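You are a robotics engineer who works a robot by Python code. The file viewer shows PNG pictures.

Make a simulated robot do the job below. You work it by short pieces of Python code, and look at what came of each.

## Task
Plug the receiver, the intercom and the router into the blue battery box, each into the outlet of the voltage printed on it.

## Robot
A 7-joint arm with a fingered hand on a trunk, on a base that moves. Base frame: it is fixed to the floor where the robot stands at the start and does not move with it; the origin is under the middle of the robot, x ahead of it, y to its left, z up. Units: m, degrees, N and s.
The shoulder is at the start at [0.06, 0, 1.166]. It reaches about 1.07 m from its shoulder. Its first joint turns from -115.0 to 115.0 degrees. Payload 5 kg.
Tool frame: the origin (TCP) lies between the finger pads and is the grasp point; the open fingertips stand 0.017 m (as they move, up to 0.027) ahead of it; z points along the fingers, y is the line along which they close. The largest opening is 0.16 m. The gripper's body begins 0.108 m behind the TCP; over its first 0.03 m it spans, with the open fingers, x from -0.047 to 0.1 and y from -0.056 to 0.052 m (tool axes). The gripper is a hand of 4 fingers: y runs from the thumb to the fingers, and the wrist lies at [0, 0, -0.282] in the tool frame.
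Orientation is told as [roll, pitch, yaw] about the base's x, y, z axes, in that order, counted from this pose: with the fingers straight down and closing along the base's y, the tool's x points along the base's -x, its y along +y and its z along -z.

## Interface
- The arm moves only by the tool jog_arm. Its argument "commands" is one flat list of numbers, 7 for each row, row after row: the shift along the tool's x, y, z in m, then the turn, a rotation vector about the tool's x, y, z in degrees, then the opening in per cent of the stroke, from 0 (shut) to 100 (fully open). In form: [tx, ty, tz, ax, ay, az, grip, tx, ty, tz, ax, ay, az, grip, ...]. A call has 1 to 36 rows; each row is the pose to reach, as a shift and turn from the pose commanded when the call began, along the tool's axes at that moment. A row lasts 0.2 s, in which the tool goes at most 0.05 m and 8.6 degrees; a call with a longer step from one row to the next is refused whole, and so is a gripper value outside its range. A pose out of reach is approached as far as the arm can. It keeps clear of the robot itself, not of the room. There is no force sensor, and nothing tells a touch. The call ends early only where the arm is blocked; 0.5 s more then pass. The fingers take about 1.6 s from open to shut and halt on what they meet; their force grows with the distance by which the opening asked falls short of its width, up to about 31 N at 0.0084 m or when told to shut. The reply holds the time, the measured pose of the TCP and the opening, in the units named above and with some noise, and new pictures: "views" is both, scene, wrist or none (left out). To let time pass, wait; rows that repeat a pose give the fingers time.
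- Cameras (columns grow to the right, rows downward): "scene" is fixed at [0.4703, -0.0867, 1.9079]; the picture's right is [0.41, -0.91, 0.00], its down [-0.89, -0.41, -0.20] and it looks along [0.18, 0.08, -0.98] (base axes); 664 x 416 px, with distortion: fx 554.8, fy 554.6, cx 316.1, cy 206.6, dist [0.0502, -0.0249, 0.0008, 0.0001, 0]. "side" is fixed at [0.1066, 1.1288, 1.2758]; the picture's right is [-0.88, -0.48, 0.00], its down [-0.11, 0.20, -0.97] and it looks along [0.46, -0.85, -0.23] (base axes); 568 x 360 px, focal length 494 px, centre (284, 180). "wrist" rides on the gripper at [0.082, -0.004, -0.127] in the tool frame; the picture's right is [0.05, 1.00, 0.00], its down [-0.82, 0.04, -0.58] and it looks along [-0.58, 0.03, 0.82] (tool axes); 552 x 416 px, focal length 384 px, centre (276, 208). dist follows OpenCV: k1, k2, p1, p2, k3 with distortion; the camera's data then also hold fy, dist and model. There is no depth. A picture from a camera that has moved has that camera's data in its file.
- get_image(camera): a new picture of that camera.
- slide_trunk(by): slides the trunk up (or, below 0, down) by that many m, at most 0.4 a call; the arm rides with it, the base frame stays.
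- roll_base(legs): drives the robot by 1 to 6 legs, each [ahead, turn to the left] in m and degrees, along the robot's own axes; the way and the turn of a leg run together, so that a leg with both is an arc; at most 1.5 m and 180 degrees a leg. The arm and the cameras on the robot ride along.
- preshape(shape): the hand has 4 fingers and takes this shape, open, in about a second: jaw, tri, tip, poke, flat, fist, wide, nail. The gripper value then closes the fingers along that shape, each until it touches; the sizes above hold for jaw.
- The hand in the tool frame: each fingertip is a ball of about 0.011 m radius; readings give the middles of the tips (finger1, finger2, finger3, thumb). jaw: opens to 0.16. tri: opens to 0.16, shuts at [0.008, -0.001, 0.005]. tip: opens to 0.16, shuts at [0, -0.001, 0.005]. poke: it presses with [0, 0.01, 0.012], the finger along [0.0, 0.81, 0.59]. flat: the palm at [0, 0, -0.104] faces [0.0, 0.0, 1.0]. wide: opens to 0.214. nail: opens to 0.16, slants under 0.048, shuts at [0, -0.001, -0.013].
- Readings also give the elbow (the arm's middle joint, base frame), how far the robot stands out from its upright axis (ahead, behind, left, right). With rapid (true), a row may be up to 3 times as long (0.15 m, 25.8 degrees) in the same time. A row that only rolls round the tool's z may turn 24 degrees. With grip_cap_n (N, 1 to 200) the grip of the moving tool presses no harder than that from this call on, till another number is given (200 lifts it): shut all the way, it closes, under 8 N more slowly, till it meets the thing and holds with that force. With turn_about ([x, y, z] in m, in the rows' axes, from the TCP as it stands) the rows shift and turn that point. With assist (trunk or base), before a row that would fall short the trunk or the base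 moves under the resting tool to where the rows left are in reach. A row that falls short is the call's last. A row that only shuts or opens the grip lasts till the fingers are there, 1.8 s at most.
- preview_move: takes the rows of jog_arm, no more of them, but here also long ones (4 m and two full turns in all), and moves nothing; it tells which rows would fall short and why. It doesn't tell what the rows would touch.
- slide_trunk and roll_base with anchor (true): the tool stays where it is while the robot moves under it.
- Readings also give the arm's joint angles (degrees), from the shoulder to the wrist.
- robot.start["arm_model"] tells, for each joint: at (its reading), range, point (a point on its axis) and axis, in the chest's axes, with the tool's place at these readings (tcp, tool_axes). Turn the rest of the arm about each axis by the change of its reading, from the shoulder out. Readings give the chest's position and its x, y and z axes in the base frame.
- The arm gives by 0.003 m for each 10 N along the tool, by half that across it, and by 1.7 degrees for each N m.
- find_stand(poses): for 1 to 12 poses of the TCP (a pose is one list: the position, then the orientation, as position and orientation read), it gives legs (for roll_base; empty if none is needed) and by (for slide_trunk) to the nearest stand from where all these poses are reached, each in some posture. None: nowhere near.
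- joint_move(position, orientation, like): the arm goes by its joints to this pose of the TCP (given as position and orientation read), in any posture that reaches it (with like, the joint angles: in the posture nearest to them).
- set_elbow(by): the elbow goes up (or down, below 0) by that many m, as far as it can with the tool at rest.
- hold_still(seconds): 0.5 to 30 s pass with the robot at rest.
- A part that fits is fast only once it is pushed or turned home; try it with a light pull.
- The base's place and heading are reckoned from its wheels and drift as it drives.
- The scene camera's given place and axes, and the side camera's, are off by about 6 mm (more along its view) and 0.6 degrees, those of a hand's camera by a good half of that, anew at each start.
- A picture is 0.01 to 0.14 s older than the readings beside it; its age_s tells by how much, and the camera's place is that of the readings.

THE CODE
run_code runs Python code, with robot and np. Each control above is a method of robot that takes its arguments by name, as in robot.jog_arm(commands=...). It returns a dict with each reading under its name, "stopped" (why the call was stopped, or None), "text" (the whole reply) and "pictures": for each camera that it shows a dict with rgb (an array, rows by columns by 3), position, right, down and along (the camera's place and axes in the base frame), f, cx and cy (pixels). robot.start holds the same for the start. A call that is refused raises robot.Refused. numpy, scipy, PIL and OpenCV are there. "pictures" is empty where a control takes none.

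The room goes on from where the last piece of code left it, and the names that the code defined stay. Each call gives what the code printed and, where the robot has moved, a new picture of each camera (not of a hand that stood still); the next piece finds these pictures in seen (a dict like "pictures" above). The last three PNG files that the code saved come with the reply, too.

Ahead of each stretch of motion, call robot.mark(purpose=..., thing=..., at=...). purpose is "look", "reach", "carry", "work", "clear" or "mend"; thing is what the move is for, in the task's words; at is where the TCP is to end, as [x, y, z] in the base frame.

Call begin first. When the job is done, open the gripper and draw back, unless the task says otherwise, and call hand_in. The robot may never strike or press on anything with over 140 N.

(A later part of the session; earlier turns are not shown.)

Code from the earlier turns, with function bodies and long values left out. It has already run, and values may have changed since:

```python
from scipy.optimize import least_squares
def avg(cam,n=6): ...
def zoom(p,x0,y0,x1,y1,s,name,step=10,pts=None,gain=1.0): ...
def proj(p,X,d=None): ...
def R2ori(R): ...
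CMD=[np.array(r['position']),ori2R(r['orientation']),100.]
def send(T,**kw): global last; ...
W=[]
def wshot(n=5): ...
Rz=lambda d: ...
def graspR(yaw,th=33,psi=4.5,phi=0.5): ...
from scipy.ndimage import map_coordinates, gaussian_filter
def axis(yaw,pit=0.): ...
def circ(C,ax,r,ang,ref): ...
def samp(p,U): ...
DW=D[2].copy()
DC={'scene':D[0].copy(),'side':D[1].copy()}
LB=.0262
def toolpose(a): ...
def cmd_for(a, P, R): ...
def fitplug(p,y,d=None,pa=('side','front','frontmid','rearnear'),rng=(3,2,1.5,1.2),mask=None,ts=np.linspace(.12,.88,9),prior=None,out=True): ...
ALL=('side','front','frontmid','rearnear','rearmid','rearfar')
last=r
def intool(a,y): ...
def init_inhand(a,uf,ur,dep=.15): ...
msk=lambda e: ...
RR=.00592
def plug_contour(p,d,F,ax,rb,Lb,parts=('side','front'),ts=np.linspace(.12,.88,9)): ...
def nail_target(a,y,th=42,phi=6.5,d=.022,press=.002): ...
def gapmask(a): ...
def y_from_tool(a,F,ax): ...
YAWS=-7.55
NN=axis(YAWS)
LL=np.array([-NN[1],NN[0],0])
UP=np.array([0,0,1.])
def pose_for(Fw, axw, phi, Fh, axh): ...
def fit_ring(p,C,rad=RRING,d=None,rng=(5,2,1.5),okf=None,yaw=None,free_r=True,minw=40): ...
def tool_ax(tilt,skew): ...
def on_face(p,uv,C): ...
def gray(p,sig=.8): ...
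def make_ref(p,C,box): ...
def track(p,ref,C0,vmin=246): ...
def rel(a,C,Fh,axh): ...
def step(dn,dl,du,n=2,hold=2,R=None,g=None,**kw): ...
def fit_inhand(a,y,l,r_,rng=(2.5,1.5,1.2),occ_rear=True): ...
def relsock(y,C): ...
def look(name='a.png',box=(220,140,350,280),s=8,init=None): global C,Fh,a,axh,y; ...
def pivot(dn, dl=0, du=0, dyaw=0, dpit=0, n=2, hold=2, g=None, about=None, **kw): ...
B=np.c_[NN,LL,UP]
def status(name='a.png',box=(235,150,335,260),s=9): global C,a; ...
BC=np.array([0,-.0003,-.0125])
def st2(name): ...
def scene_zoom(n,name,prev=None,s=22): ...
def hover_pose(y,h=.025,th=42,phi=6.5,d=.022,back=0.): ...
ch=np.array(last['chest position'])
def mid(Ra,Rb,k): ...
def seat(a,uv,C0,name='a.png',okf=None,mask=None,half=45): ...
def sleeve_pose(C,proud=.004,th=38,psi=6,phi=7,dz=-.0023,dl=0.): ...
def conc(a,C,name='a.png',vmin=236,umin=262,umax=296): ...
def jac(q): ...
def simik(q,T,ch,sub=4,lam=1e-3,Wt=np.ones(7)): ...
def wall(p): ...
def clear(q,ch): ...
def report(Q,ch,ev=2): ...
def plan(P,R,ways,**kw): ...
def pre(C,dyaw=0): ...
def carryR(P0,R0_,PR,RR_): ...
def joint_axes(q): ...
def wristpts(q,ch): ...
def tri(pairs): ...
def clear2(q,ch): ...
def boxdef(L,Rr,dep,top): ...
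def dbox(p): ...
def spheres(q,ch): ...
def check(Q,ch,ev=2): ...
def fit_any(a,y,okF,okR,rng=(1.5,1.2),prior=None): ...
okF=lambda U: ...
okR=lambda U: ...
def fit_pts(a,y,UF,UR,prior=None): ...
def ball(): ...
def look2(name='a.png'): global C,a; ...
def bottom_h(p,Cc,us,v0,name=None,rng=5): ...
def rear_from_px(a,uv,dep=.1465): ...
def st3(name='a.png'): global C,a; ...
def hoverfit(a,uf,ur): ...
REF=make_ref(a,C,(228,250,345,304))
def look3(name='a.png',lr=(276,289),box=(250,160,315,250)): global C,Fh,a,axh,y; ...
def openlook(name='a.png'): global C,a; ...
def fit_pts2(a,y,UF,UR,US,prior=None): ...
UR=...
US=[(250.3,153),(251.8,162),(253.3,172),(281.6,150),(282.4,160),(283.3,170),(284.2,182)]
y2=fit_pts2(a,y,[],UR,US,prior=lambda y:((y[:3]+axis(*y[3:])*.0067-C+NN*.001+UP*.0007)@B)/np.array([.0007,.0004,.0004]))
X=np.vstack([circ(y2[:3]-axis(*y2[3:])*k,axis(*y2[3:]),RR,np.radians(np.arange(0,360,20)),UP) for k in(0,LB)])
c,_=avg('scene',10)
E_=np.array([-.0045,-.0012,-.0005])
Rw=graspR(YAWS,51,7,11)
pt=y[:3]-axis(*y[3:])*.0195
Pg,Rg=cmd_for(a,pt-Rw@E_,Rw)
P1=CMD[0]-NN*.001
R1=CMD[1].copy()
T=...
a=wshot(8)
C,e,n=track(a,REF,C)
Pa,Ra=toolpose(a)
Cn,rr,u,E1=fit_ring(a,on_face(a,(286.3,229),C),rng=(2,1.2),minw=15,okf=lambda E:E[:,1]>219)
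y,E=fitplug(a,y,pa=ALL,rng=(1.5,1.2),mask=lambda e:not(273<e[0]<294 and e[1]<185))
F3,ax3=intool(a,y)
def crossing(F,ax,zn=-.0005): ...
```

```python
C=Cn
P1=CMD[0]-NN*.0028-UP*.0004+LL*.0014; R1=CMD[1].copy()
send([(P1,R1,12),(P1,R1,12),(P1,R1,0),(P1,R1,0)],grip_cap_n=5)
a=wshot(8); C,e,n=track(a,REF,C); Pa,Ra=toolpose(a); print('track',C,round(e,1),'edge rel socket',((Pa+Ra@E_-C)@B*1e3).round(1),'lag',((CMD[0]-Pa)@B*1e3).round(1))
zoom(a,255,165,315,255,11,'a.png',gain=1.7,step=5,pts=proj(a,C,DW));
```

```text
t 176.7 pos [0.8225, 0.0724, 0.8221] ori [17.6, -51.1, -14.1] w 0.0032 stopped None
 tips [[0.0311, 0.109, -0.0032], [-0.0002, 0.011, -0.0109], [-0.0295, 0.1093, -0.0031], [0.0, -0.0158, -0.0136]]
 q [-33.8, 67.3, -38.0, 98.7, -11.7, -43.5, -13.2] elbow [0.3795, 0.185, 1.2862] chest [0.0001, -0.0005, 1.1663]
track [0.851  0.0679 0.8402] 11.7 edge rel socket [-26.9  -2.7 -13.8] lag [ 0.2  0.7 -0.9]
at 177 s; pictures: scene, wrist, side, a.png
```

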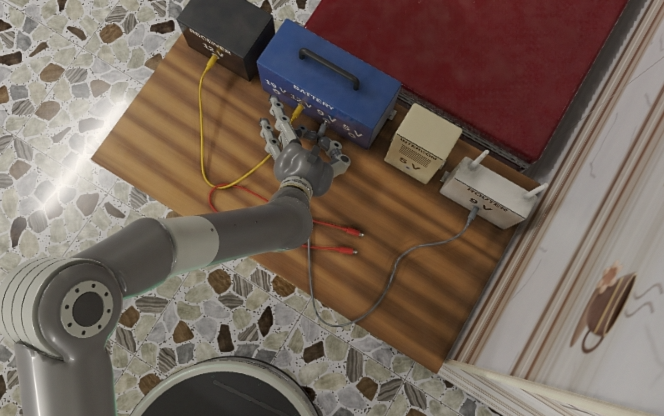

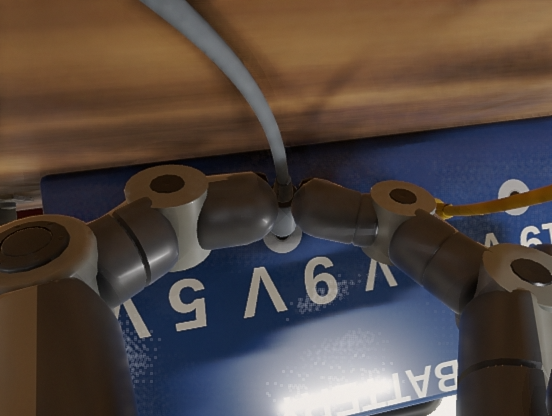

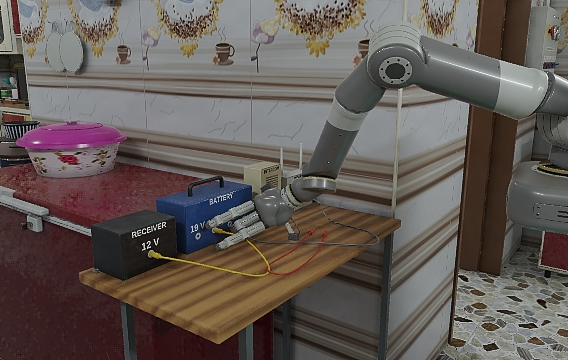

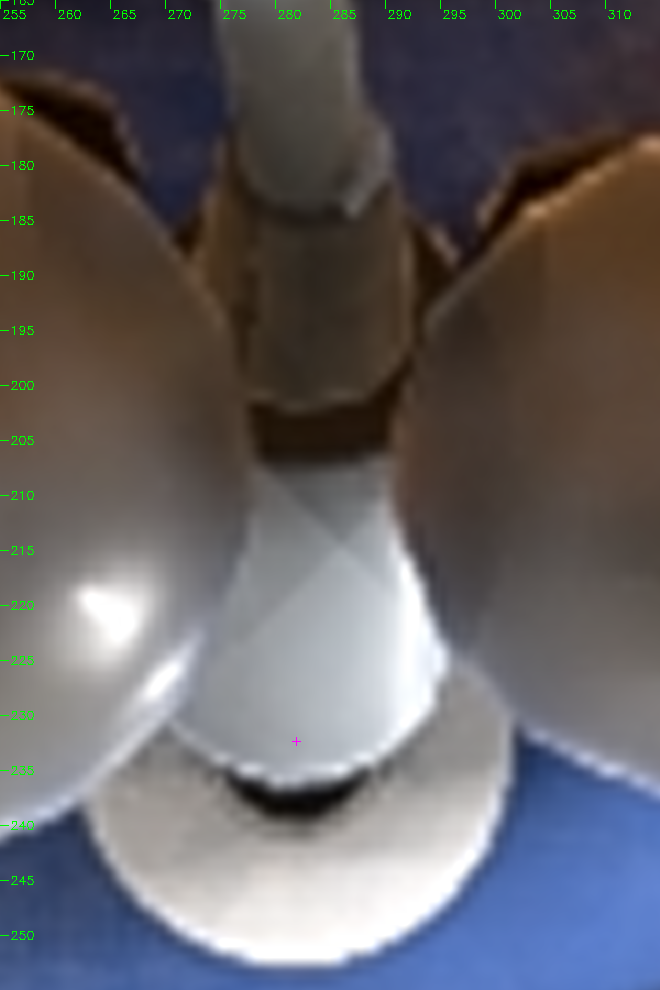

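```python
UF=[(271,230.3),(275,234.2),(279,236.3),(283,236.7),(288,235),(292,231.8),(295,227)]
UR=[(280,207),(284,207.1),(288,206.3),(271.3,185.8),(273,184),(293,184.5),(296,188)]
y=fit_pts2(a,np.r_[C+B@np.array([-8.7,-1.2,-4.1])*1e-3,YAWS+6,26.7],UF,UR,[],prior=lambda y:[((y[:3]-C)@NN+.0085)/.0006]); Fh,axh=intool(a,y); relsock(y,C); crossing(Fh,axh)
dc=(Fh[2]+.0005)/axh[2]; dc=float(np.clip(dc,.019,.023)); pv=Fh-axh*dc; Lb=dc+.0067
Rw=graspR(YAWS,56,5,9.5); v0=axis(*y[3:]); b0=(y[:3]+v0*.0067-C)@B*1e3
T=[]
for k,b in ((0,b0*.5+np.array([0,0,.1])),(0,(.3,0,.2)),(.15,(.5,0,.2)),(.32,(.6,0,.2)),(.5,(.7,0,.2)),(.68,(.8,0,.2)),(.85,(1,0,.1)),(1,(1.3,0,0)),(1,(1.3,0,0)),(1,(1.3,0,0))):
    v=v0*(1-k)+NN*k; v/=np.linalg.norm(v); R=mid(Ra,Rw,k)
    pw=C+B@np.array(b)*1e-3-v*Lb
    T.append((*cmd_for(a,pw-R@pv,R),0))
print([((t[0]-CMD[0])@B*1e3).round(1) for t in T]); check(simik(last['joint angles'],T,ch,sub=2),ch,4)
send(T[:5]+[T[4]]*2); Trest=T[5:]
a=wshot(8); C,e,n=track(a,REF,C); Pa,Ra=toolpose(a); print('track',C,round(e,1),'pivot rel socket',((Pa+Ra@pv-C)@B*1e3).round(1),'lag',((CMD[0]-Pa)@B*1e3).round(1))
zoom(a,255,165,315,255,11,'a.png',gain=1.7,step=5,pts=proj(a,C,DW));
```

```text
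[-1.5 -0.9  0.9  1.2 -0.4 -1.5 -0.5 -0.8 -1.  -1.2 -2.1 -1.2 -1.  -1.4  2.5]
front in tool [-0.0246  0.0003  0.0093] tilt 26.1 skew -2.7
plug front [-7.  -0.5 -3.8] pin ball [-1.2 -0.  -0.9] rear [-30.4  -2.6 -15.3] yaw,pitch 5.0 26.1
contact d 22.2 mm, x_c -4.7, y -0.8; rear in tool [-1.1 -0.9 -2.3]
[array([0.5, 0. , 0.5]), array([1.3, 0. , 1. ]), array([0.7, 0.3, 2.8]), array([0.1, 0.7, 4.8]), array([-0.4,  1.1,  7.1]), array([-0.7,  1.6,  9.5]), array([-0.7,  2. , 11.6]), array([-0.4,  2.3, 13.4]), array([-0.4,  2.3, 13.4]), array([-0.4,  2.3, 13.4])]
0 [-34.  67. -38.  99. -12. -43. -13.] box 0.016 f3c bat wall 0.323 wr2 table 0.009 cam
4 [-37.  68. -40. 100.  -6. -44. -15.] box 0.016 f3c bat wall 0.331 wr2 table 0.010 cam
8 [-39.  69. -41. 101.   0. -45. -17.] box 0.015 f3c bat wall 0.338 wr2 table 0.010 cam
9 [-39.  69. -41. 101.   0. -45. -17.] box 0.015 f3c bat wall 0.338 wr2 table 0.010 cam
t 178.4 pos [0.8224, 0.0714, 0.8299] ori [17.3, -53.5, -15.7] w 0.0031 stopped None
 tips [[0.0297, 0.1, 0.0015], [-0.0002, 0.011, -0.0109], [-0.0301, 0.1017, 0.0017], [0.0, -0.0158, -0.0136]]
 q [-36.6, 68.0, -39.7, 100.0, -5.3, -43.8, -15.5] elbow [0.3728, 0.2017, 1.2821] chest [0.0001, -0.0007, 1.1663]
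track [0.8521 0.0674 0.8412] 15.8 pivot rel socket [-27.5  -1.4  -6.3] lag [-0.9  1.3 -1.9]
at 178 s; pictures: scene, wrist, side, a.png
```

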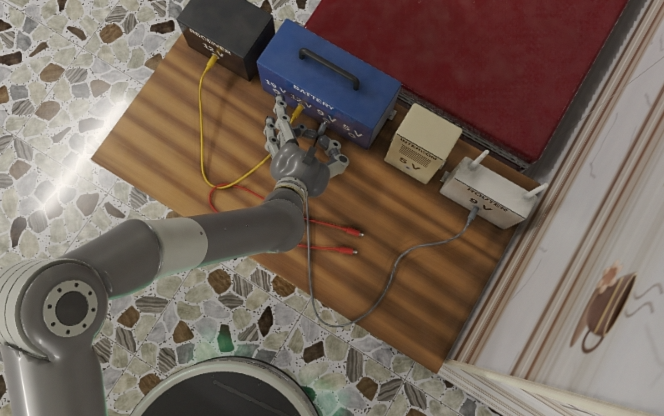

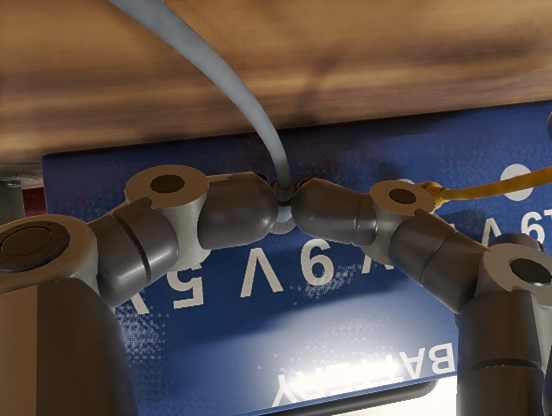

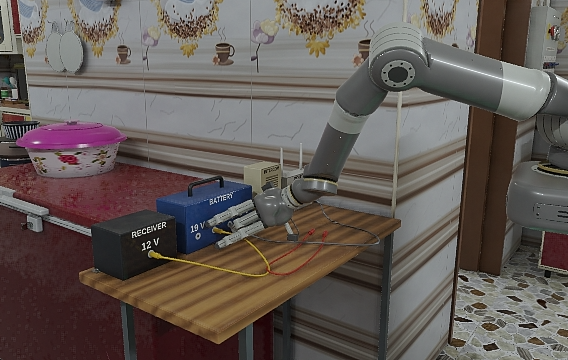

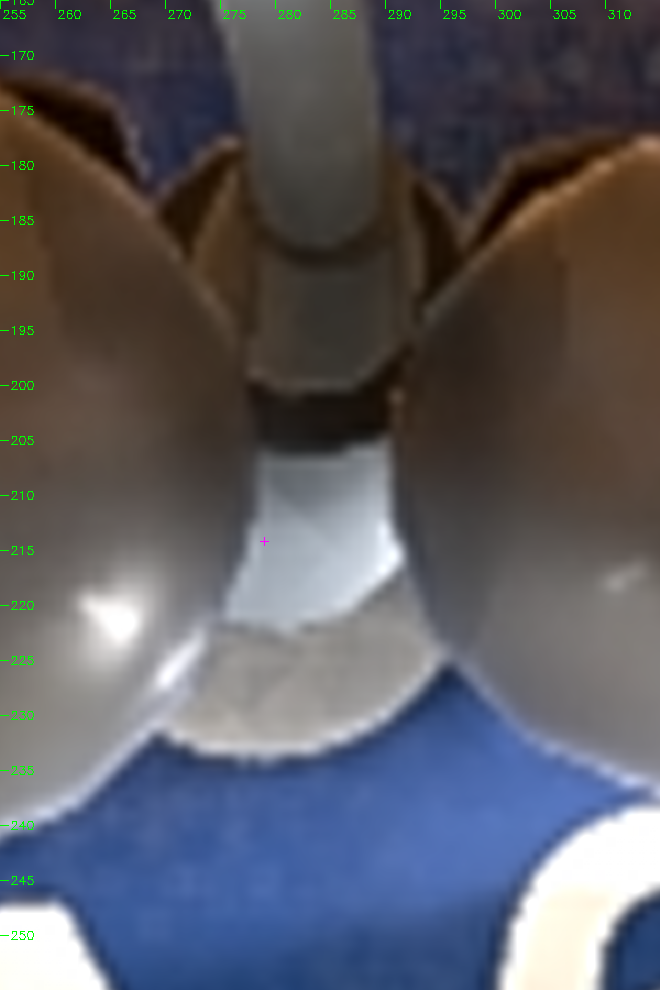

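```python
send(Trest)
a=wshot(8); C,e,n=track(a,REF,C,vmin=232); Pa,Ra=toolpose(a); print('track',C,round(e,1),'pivot rel socket',((Pa+Ra@pv-C)@B*1e3).round(1),'pads',((Pa+Ra@BC-C)@B*1e3).round(1),'finger3',((Pa+Ra@a['tips'][2]-C)@B*1e3).round(1),'lag',((CMD[0]-Pa)@B*1e3).round(1))
zoom(a,255,160,315,235,13,'a.png',gain=1.9,step=5,pts=proj(a,C,DW));
```

```text
t 179.5 pos [0.8214, 0.0743, 0.8365] ori [17.0, -55.9, -16.7] w 0.0031 stopped None
 tips [[0.0297, 0.1, 0.0015], [-0.0002, 0.011, -0.0109], [-0.0301, 0.1017, 0.0017], [0.0, -0.0158, -0.0136]]
 q [-39.1, 69.0, -41.1, 100.9, 0.2, -44.4, -17.4] elbow [0.366, 0.2148, 1.2785] chest [0.0, -0.0007, 1.1663]
track [0.8538 0.0683 0.842 ] 24.7 pivot rel socket [-28.6   0.2  -0.1] pads [-41.1  -0.9   2.5] finger3 [-21.4  99.   36.2] lag [-1.6 -0.2 -2.6]
at 180 s; pictures: scene, wrist, side, a.png
```

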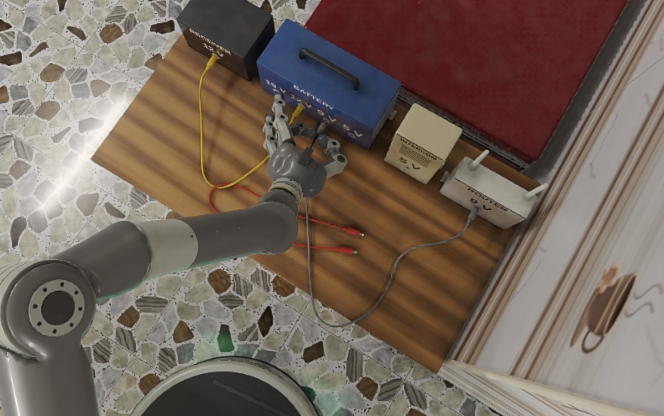

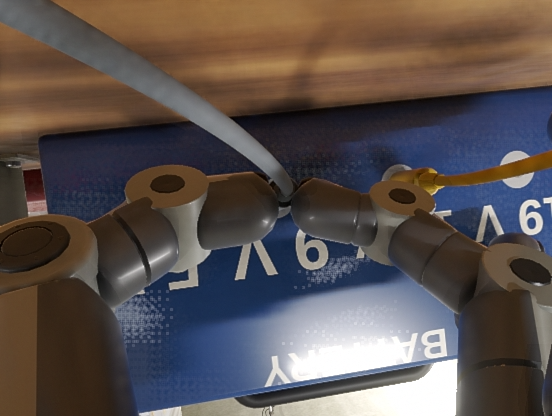

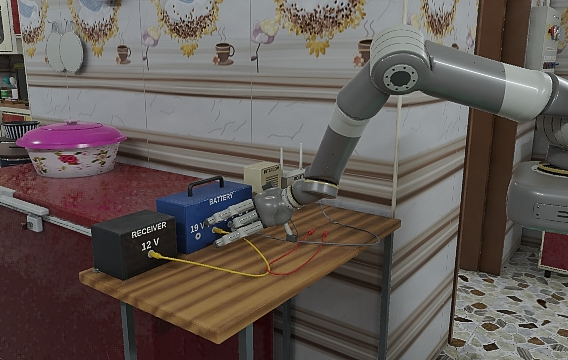

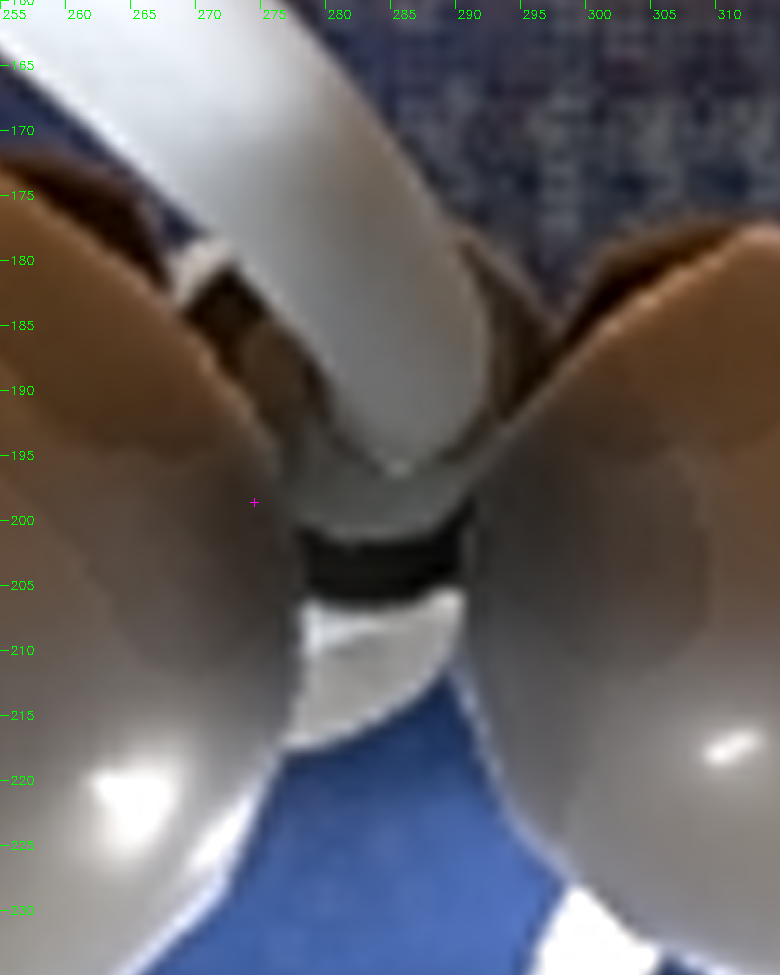

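```python
aref=W[-3]; Cq,rr,u,E1=fit_ring(aref,on_face(aref,(281.8,232.4),np.array([0.851,0.0679,0.8402])),rng=(2,1.2),minw=15,okf=lambda E:E[:,1]>236); print(Cq,rr,u)
REF=make_ref(aref,Cq,(165,256,345,335))
def track2(p,ref,C0,okf):
    C=np.array(C0,float)
    for s in(2.5,.8):
        G=gray(p,s); m=okf(proj(p,ref['X']+C,DW)); X=ref['X'][m]; I=ref['I'][s][m]
        def f(z):
            U=proj(p,X+C+B@z[:3]*1e-3,DW); return map_coordinates(G,[U[:,1],U[:,0]],order=1)*z[3]+z[4]-I
        q=least_squares(f,[0,0,0,1,0],x_scale=[1,1,1,.1,10],loss='soft_l1',f_scale=8,jac='3-point'); C=C+B@q.x[:3]*1e-3
    return C,np.sqrt(np.mean(q.fun**2)),m.sum()
def free_px(U):
    u,v=U.T; return (v<410)&(v>np.interp(u,[130,165,205,215,250,270,277,292,305,340,375,440],[340,280,272,254,250,240,226,226,238,246,252,320]))
C,e,n=track2(a,REF,C,free_px); print(C,e,n,proj(a,C,DW))
UF=[(279,209.3),(282,208.6),(284.5,207.6)]; UR=[(268.7,184.6),(272.3,180),(291,177.5),(295,181),(297.6,185.5),(280,206.6),(284,207),(288,206.1)]
y=fit_pts2(a,np.r_[C-NN*.006,YAWS,0],UF,UR,[],prior=lambda y:((y[:3]+axis(*y[3:])*.0067-C)@B)[1:]/.0004); Fh,axh=intool(a,y); relsock(y,C); crossing(Fh,axh)
print('pads',((Pa+Ra@BC-C)@B*1e3).round(1))
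```

```text
[0.851  0.0678 0.8402] 0.009247975882326643 [281.7272 232.3979]
[0.8528 0.0683 0.8418] 26.427819822808964 8221 [[274.4404 198.3493]]
[-1.  -0.2  1.   0.4 -0.7  0.4  0.  -0.3  0.   0.3 -0.3  0.8 -0.8]
front in tool [-0.0151 -0.0026  0.0168] tilt 51.8 skew 3.8
plug front [-7.3  0.3 -0.9] pin ball [-0.8  0.3 -0.3] rear [-33.4   0.1  -3. ] yaw,pitch 0.3 4.6
contact d 22.1 mm, x_c -1.5, y -1.2; rear in tool [ 1.1 -0.9 -3.7]
pads [-40.1  -0.8   2.7]
at 180 s; pictures: none, as the robot has not moved
```

```python
P0=CMD[0].copy(); R1=CMD[1].copy()
robot.mark(purpose='work',thing="grey plug into the battery box 9 V outlet",at=[float(v) for v in P0+NN*.007+UP*.0025])
send([(P0+(NN*n_+UP*u_)*1e-3,R1,0) for n_,u_ in((.2,1.4),(.5,2.6),(1,2.6))])
send([(P0+(NN*n_+UP*2.4)*1e-3,R1,0) for n_ in(1.2,2.2,3.4,4.5,4.5,4.5)],grip_cap_n=14)
def lookJ(name='a.png',box=(255,160,315,235)):
    global a,C,Pa,Ra
    a=wshot(8); C,e,n=track2(a,REF,C,free_px); Pa,Ra=toolpose(a)
    print('track',round(e,1),proj(a,C,DW).round(1),'pads',((Pa+Ra@BC-C)@B*1e3).round(1),'finger3',((Pa+Ra@a['tips'][2]-C)@B*1e3).round(1),'lag',((CMD[0]-Pa)@B*1e3).round(1))
    zoom(a,*box,13,name,gain=1.9,step=5,pts=proj(a,np.array([C,C-NN*(LB+.003)]),DW))
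lookJ()
c,_=avg('scene',10); zoom(c,300,105,345,150,20,'b.png',step=5,gain=1.6);
```

```text
t 180.3 pos [0.8223, 0.0734, 0.8379] ori [16.9, -55.9, -16.6] w 0.0031 stopped None
 tips [[0.0297, 0.1, 0.0015], [0.0005, 0.0105, -0.0117], [-0.0301, 0.1017, 0.0017], [0.0, -0.0158, -0.0136]]
 q [-39.0, 68.6, -41.2, 101.1, -0.2, -44.3, -17.4] elbow [0.3638, 0.21, 1.2798] chest [0.0001, -0.0006, 1.1663]
t 181.6 pos [0.8253, 0.0727, 0.8388] ori [16.9, -55.9, -16.7] w 0.0024 stopped None
 tips [[0.0298, 0.0944, 0.0044], [0.0005, 0.0105, -0.0117], [-0.0296, 0.0955, 0.0038], [0.0, -0.0158, -0.0136]]
 q [-38.8, 68.8, -41.1, 100.5, -0.5, -43.9, -17.3] elbow [0.3685, 0.2131, 1.2794] chest [-0.0003, -0.0006, 1.1663]
track 31.6 [[276.8 192.8]] pads [-38.   -1.9   5.2] finger3 [-16.2  92.3  36.3] lag [ 0.8  2.4 -1. ]
at 182 s; pictures: scene, wrist, side, a.png, b.png
```

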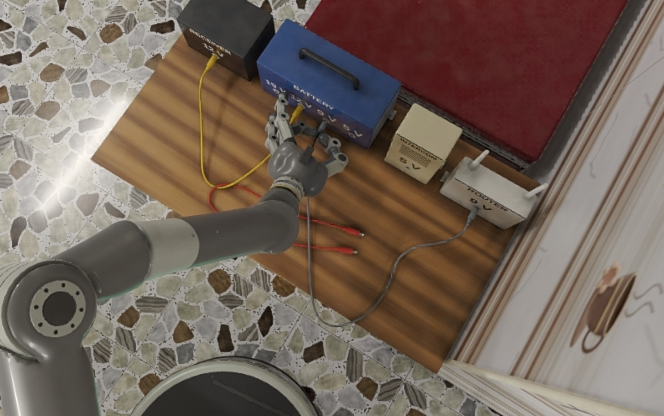

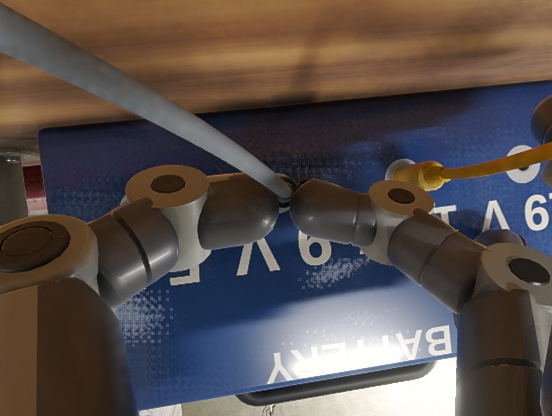

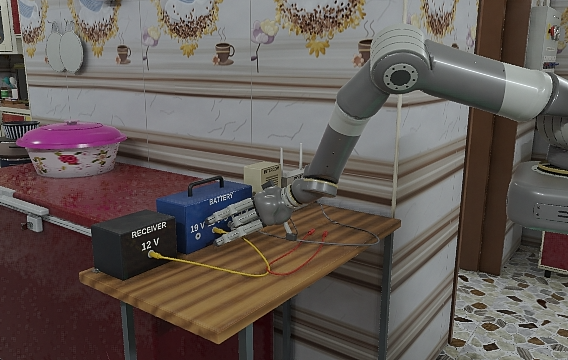

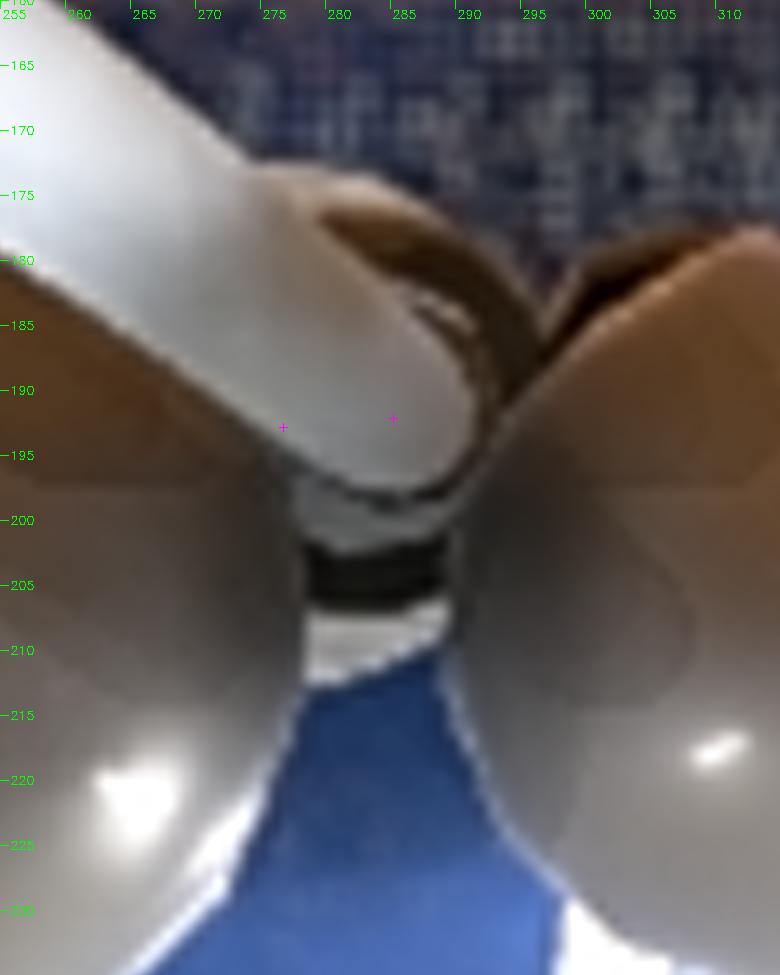

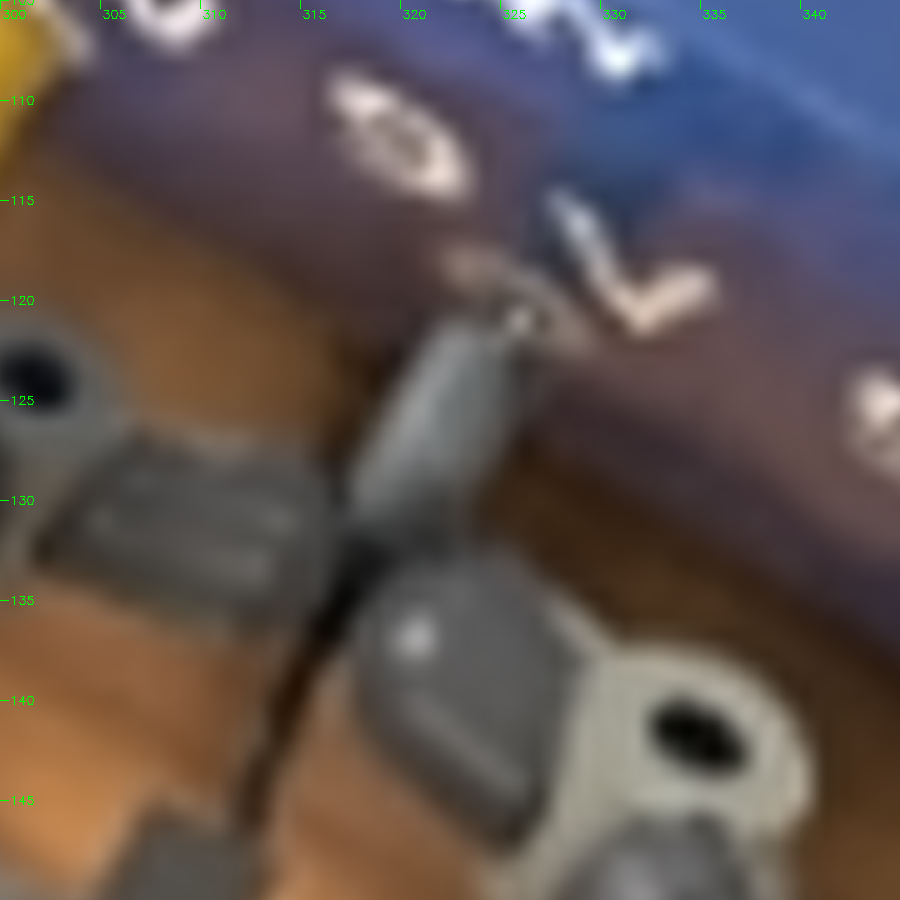

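```python
step(4.0,1.0,0.1,n=3,hold=2,grip_cap_n=20)
lookJ()
c,_=avg('scene',10); zoom(c,300,105,345,150,20,'b.png',step=5,gain=1.6);
```

```text
t 182.7 pos [0.8264, 0.0715, 0.8397] ori [16.6, -55.7, -16.7] w 0.0024 stopped None
 tips [[0.0298, 0.0944, 0.0044], [0.0005, 0.0105, -0.0117], [-0.0296, 0.0955, 0.0038], [0.0, -0.0158, -0.0136]]
 q [-38.6, 68.8, -41.1, 100.1, -0.8, -43.4, -17.3] elbow [0.3671, 0.2101, 1.2774] chest [-0.0006, -0.0003, 1.1669]
track 31.7 [[276.8 192.5]] pads [-36.2  -1.7   5.4] finger3 [-14.3  92.5  36.5] lag [ 4.2  2.2 -1.5]
at 183 s; pictures: scene, wrist, side, a.png, b.png
```

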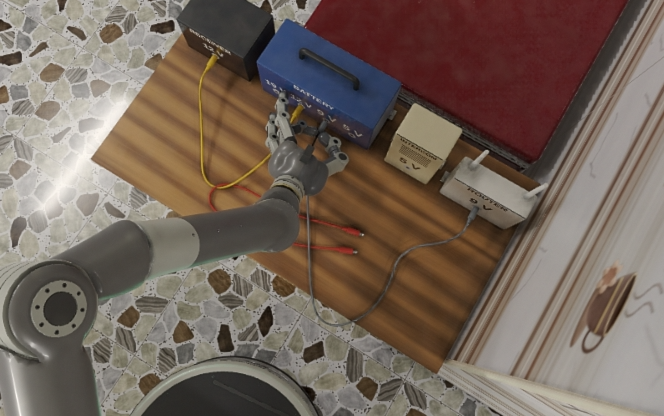

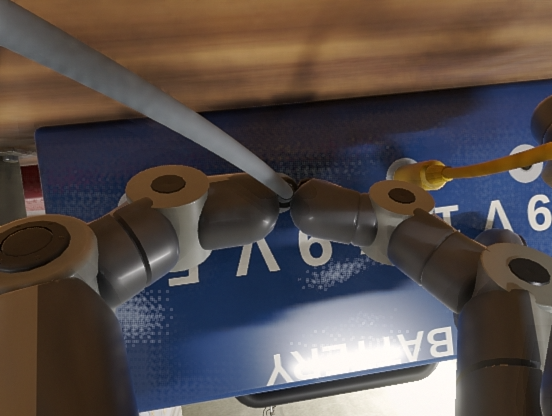

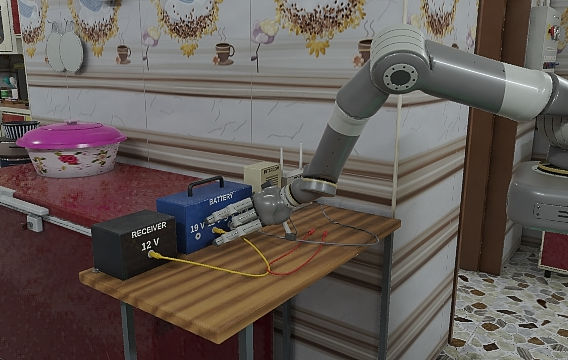

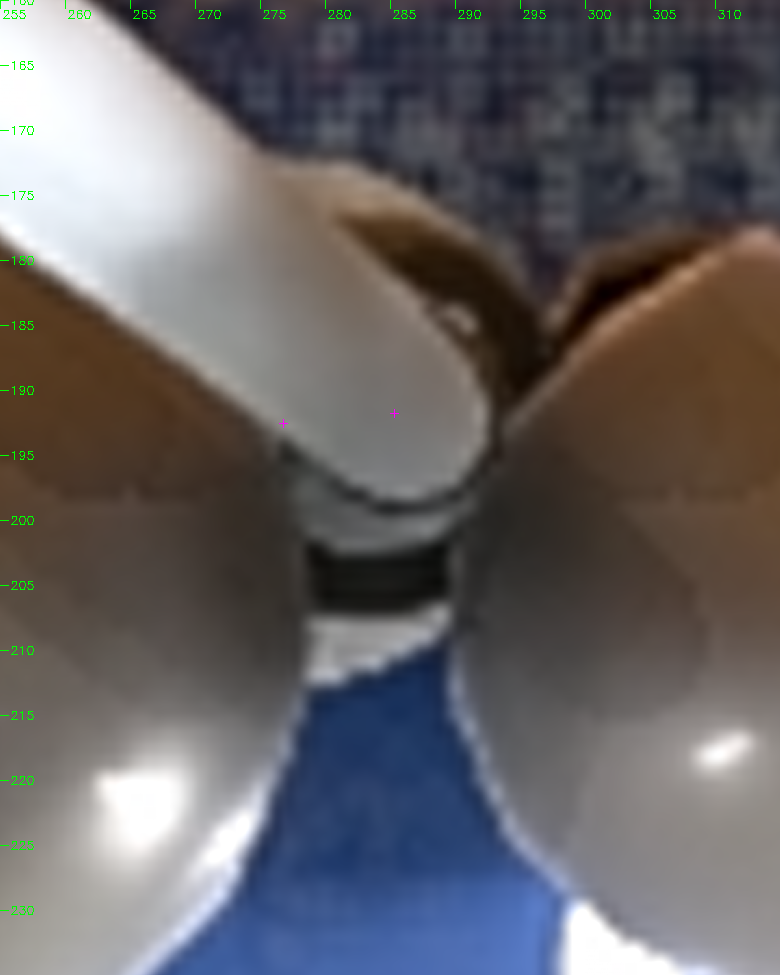

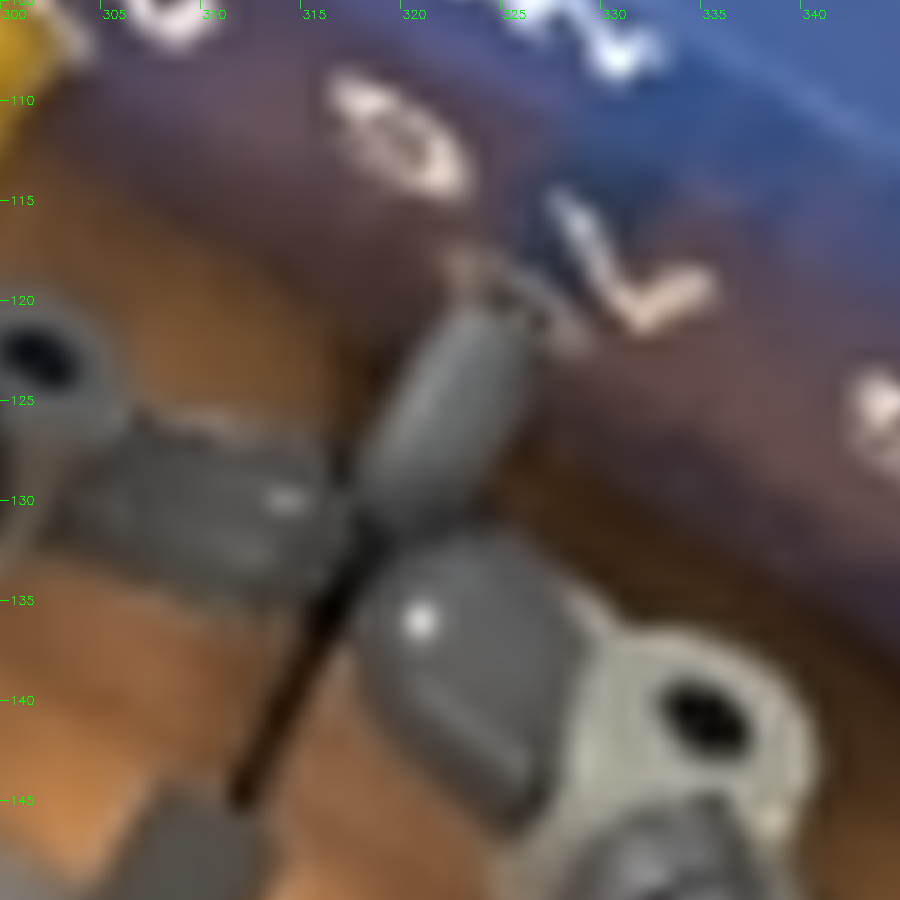

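```python
P0=CMD[0].copy(); R1=CMD[1].copy(); pv=np.array([0,-.001,-.005]); Fn=P0+R1@pv
T=[]
for k in(.33,.67,1,1,1):
    R2=Rz(1.0*k)@R1; T.append((Fn-R2@pv+(NN*3.8+LL*.4)*1e-3*k,R2,0))
send(T); lookJ()
c,_=avg('scene',10); zoom(c,300,105,345,150,20,'b.png',step=5,gain=1.6);
```

```text
t 183.8 pos [0.832, 0.0732, 0.8397] ori [17.1, -56.0, -16.3] w 0.0024 stopped None
 tips [[0.0298, 0.0944, 0.0044], [0.0005, 0.0105, -0.0117], [-0.0296, 0.0955, 0.0038], [0.0, -0.0158, -0.0136]]
 q [-37.9, 69.0, -40.9, 99.4, -1.4, -44.1, -17.2] elbow [0.3701, 0.207, 1.2786] chest [-0.0006, -0.0002, 1.1669]
track 30.6 [[275.9 191.3]] pads [-32.4  -1.4   5.8] finger3 [-11.7  93.   37.2] lag [ 3.3  2.5 -2.6]
at 184 s; pictures: scene, wrist, side, a.png, b.png
```

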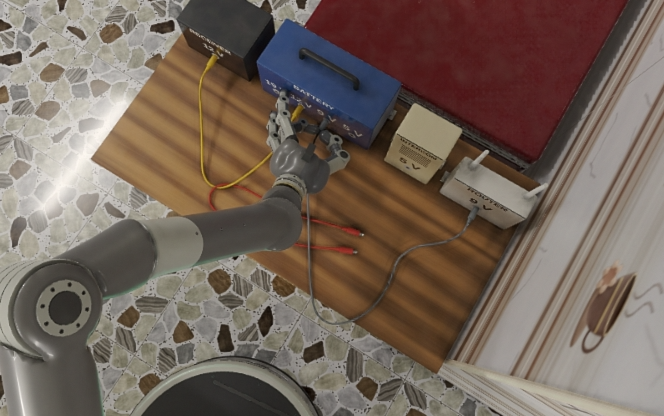

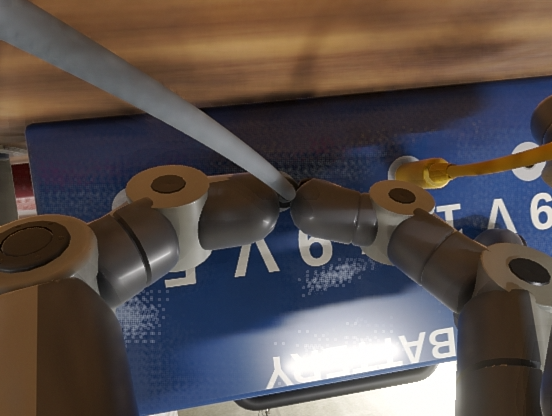

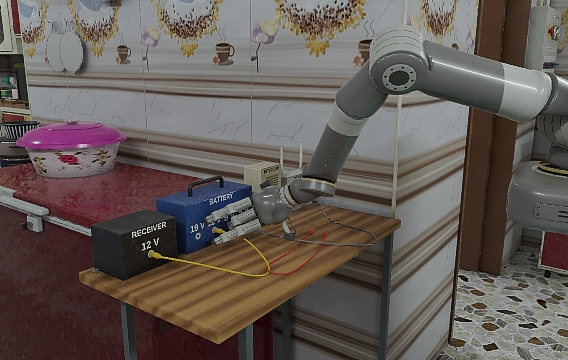

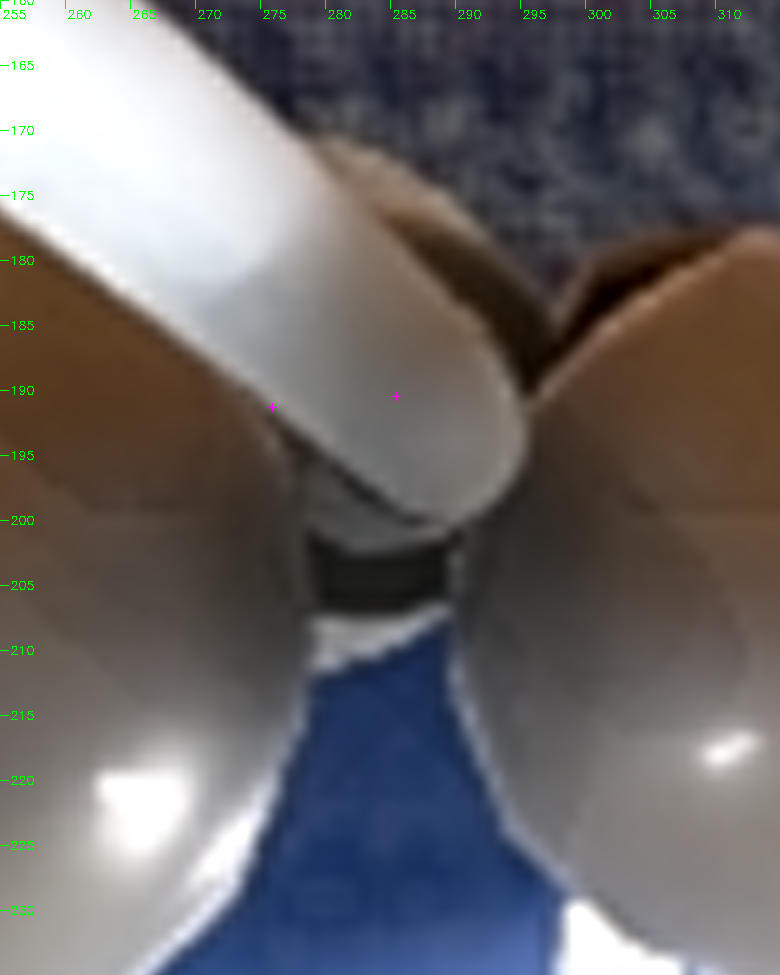

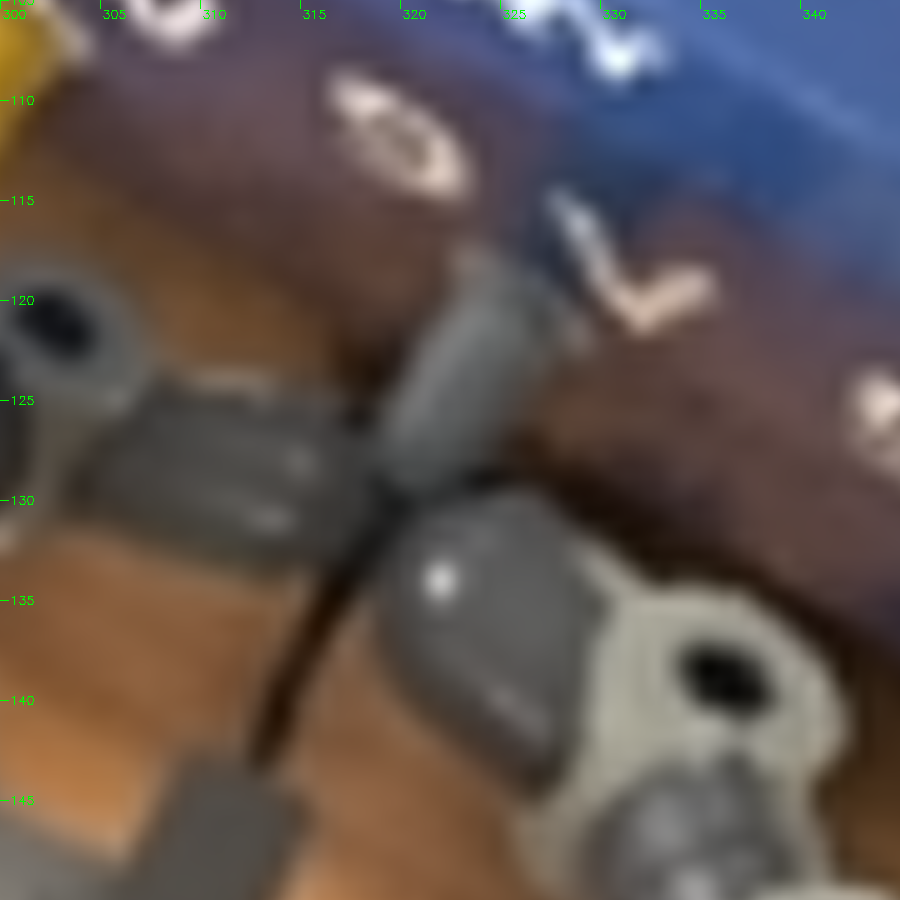

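```python
robot.mark(purpose='work',thing="grey plug in the battery box 9 V outlet: light pull check",at=[float(v) for v in CMD[0]-NN*.0055])
step(-5.5,-.5,.3,n=2,hold=2); lookJ()
c,_=avg('scene',10); zoom(c,300,105,345,150,20,'b.png',step=5,gain=1.6); zoom(c,195,150,435,345,5,'c.png',step=10,gain=1.3);
```

```text
t 184.7 pos [0.8304, 0.0719, 0.8394] ori [17.3, -56.1, -16.3] w 0.001 stopped None
 tips [[0.0298, 0.0944, 0.0044], [-0.0005, 0.0104, -0.0116], [-0.0296, 0.0955, 0.0038], [0.0005, -0.015, -0.0125]]
 q [-38.0, 68.8, -40.9, 99.8, -1.0, -44.5, -17.3] elbow [0.3703, 0.2099, 1.2777] chest [0.0003, -0.0005, 1.1659]
track 30.9 [[275.3 190.2]] pads [-32.7  -1.2   6.3] finger3 [-12.2  93.1  37.9] lag [-1.9  2.  -1.8]
at 185 s; pictures: scene, wrist, side, a.png, b.png, c.png
```

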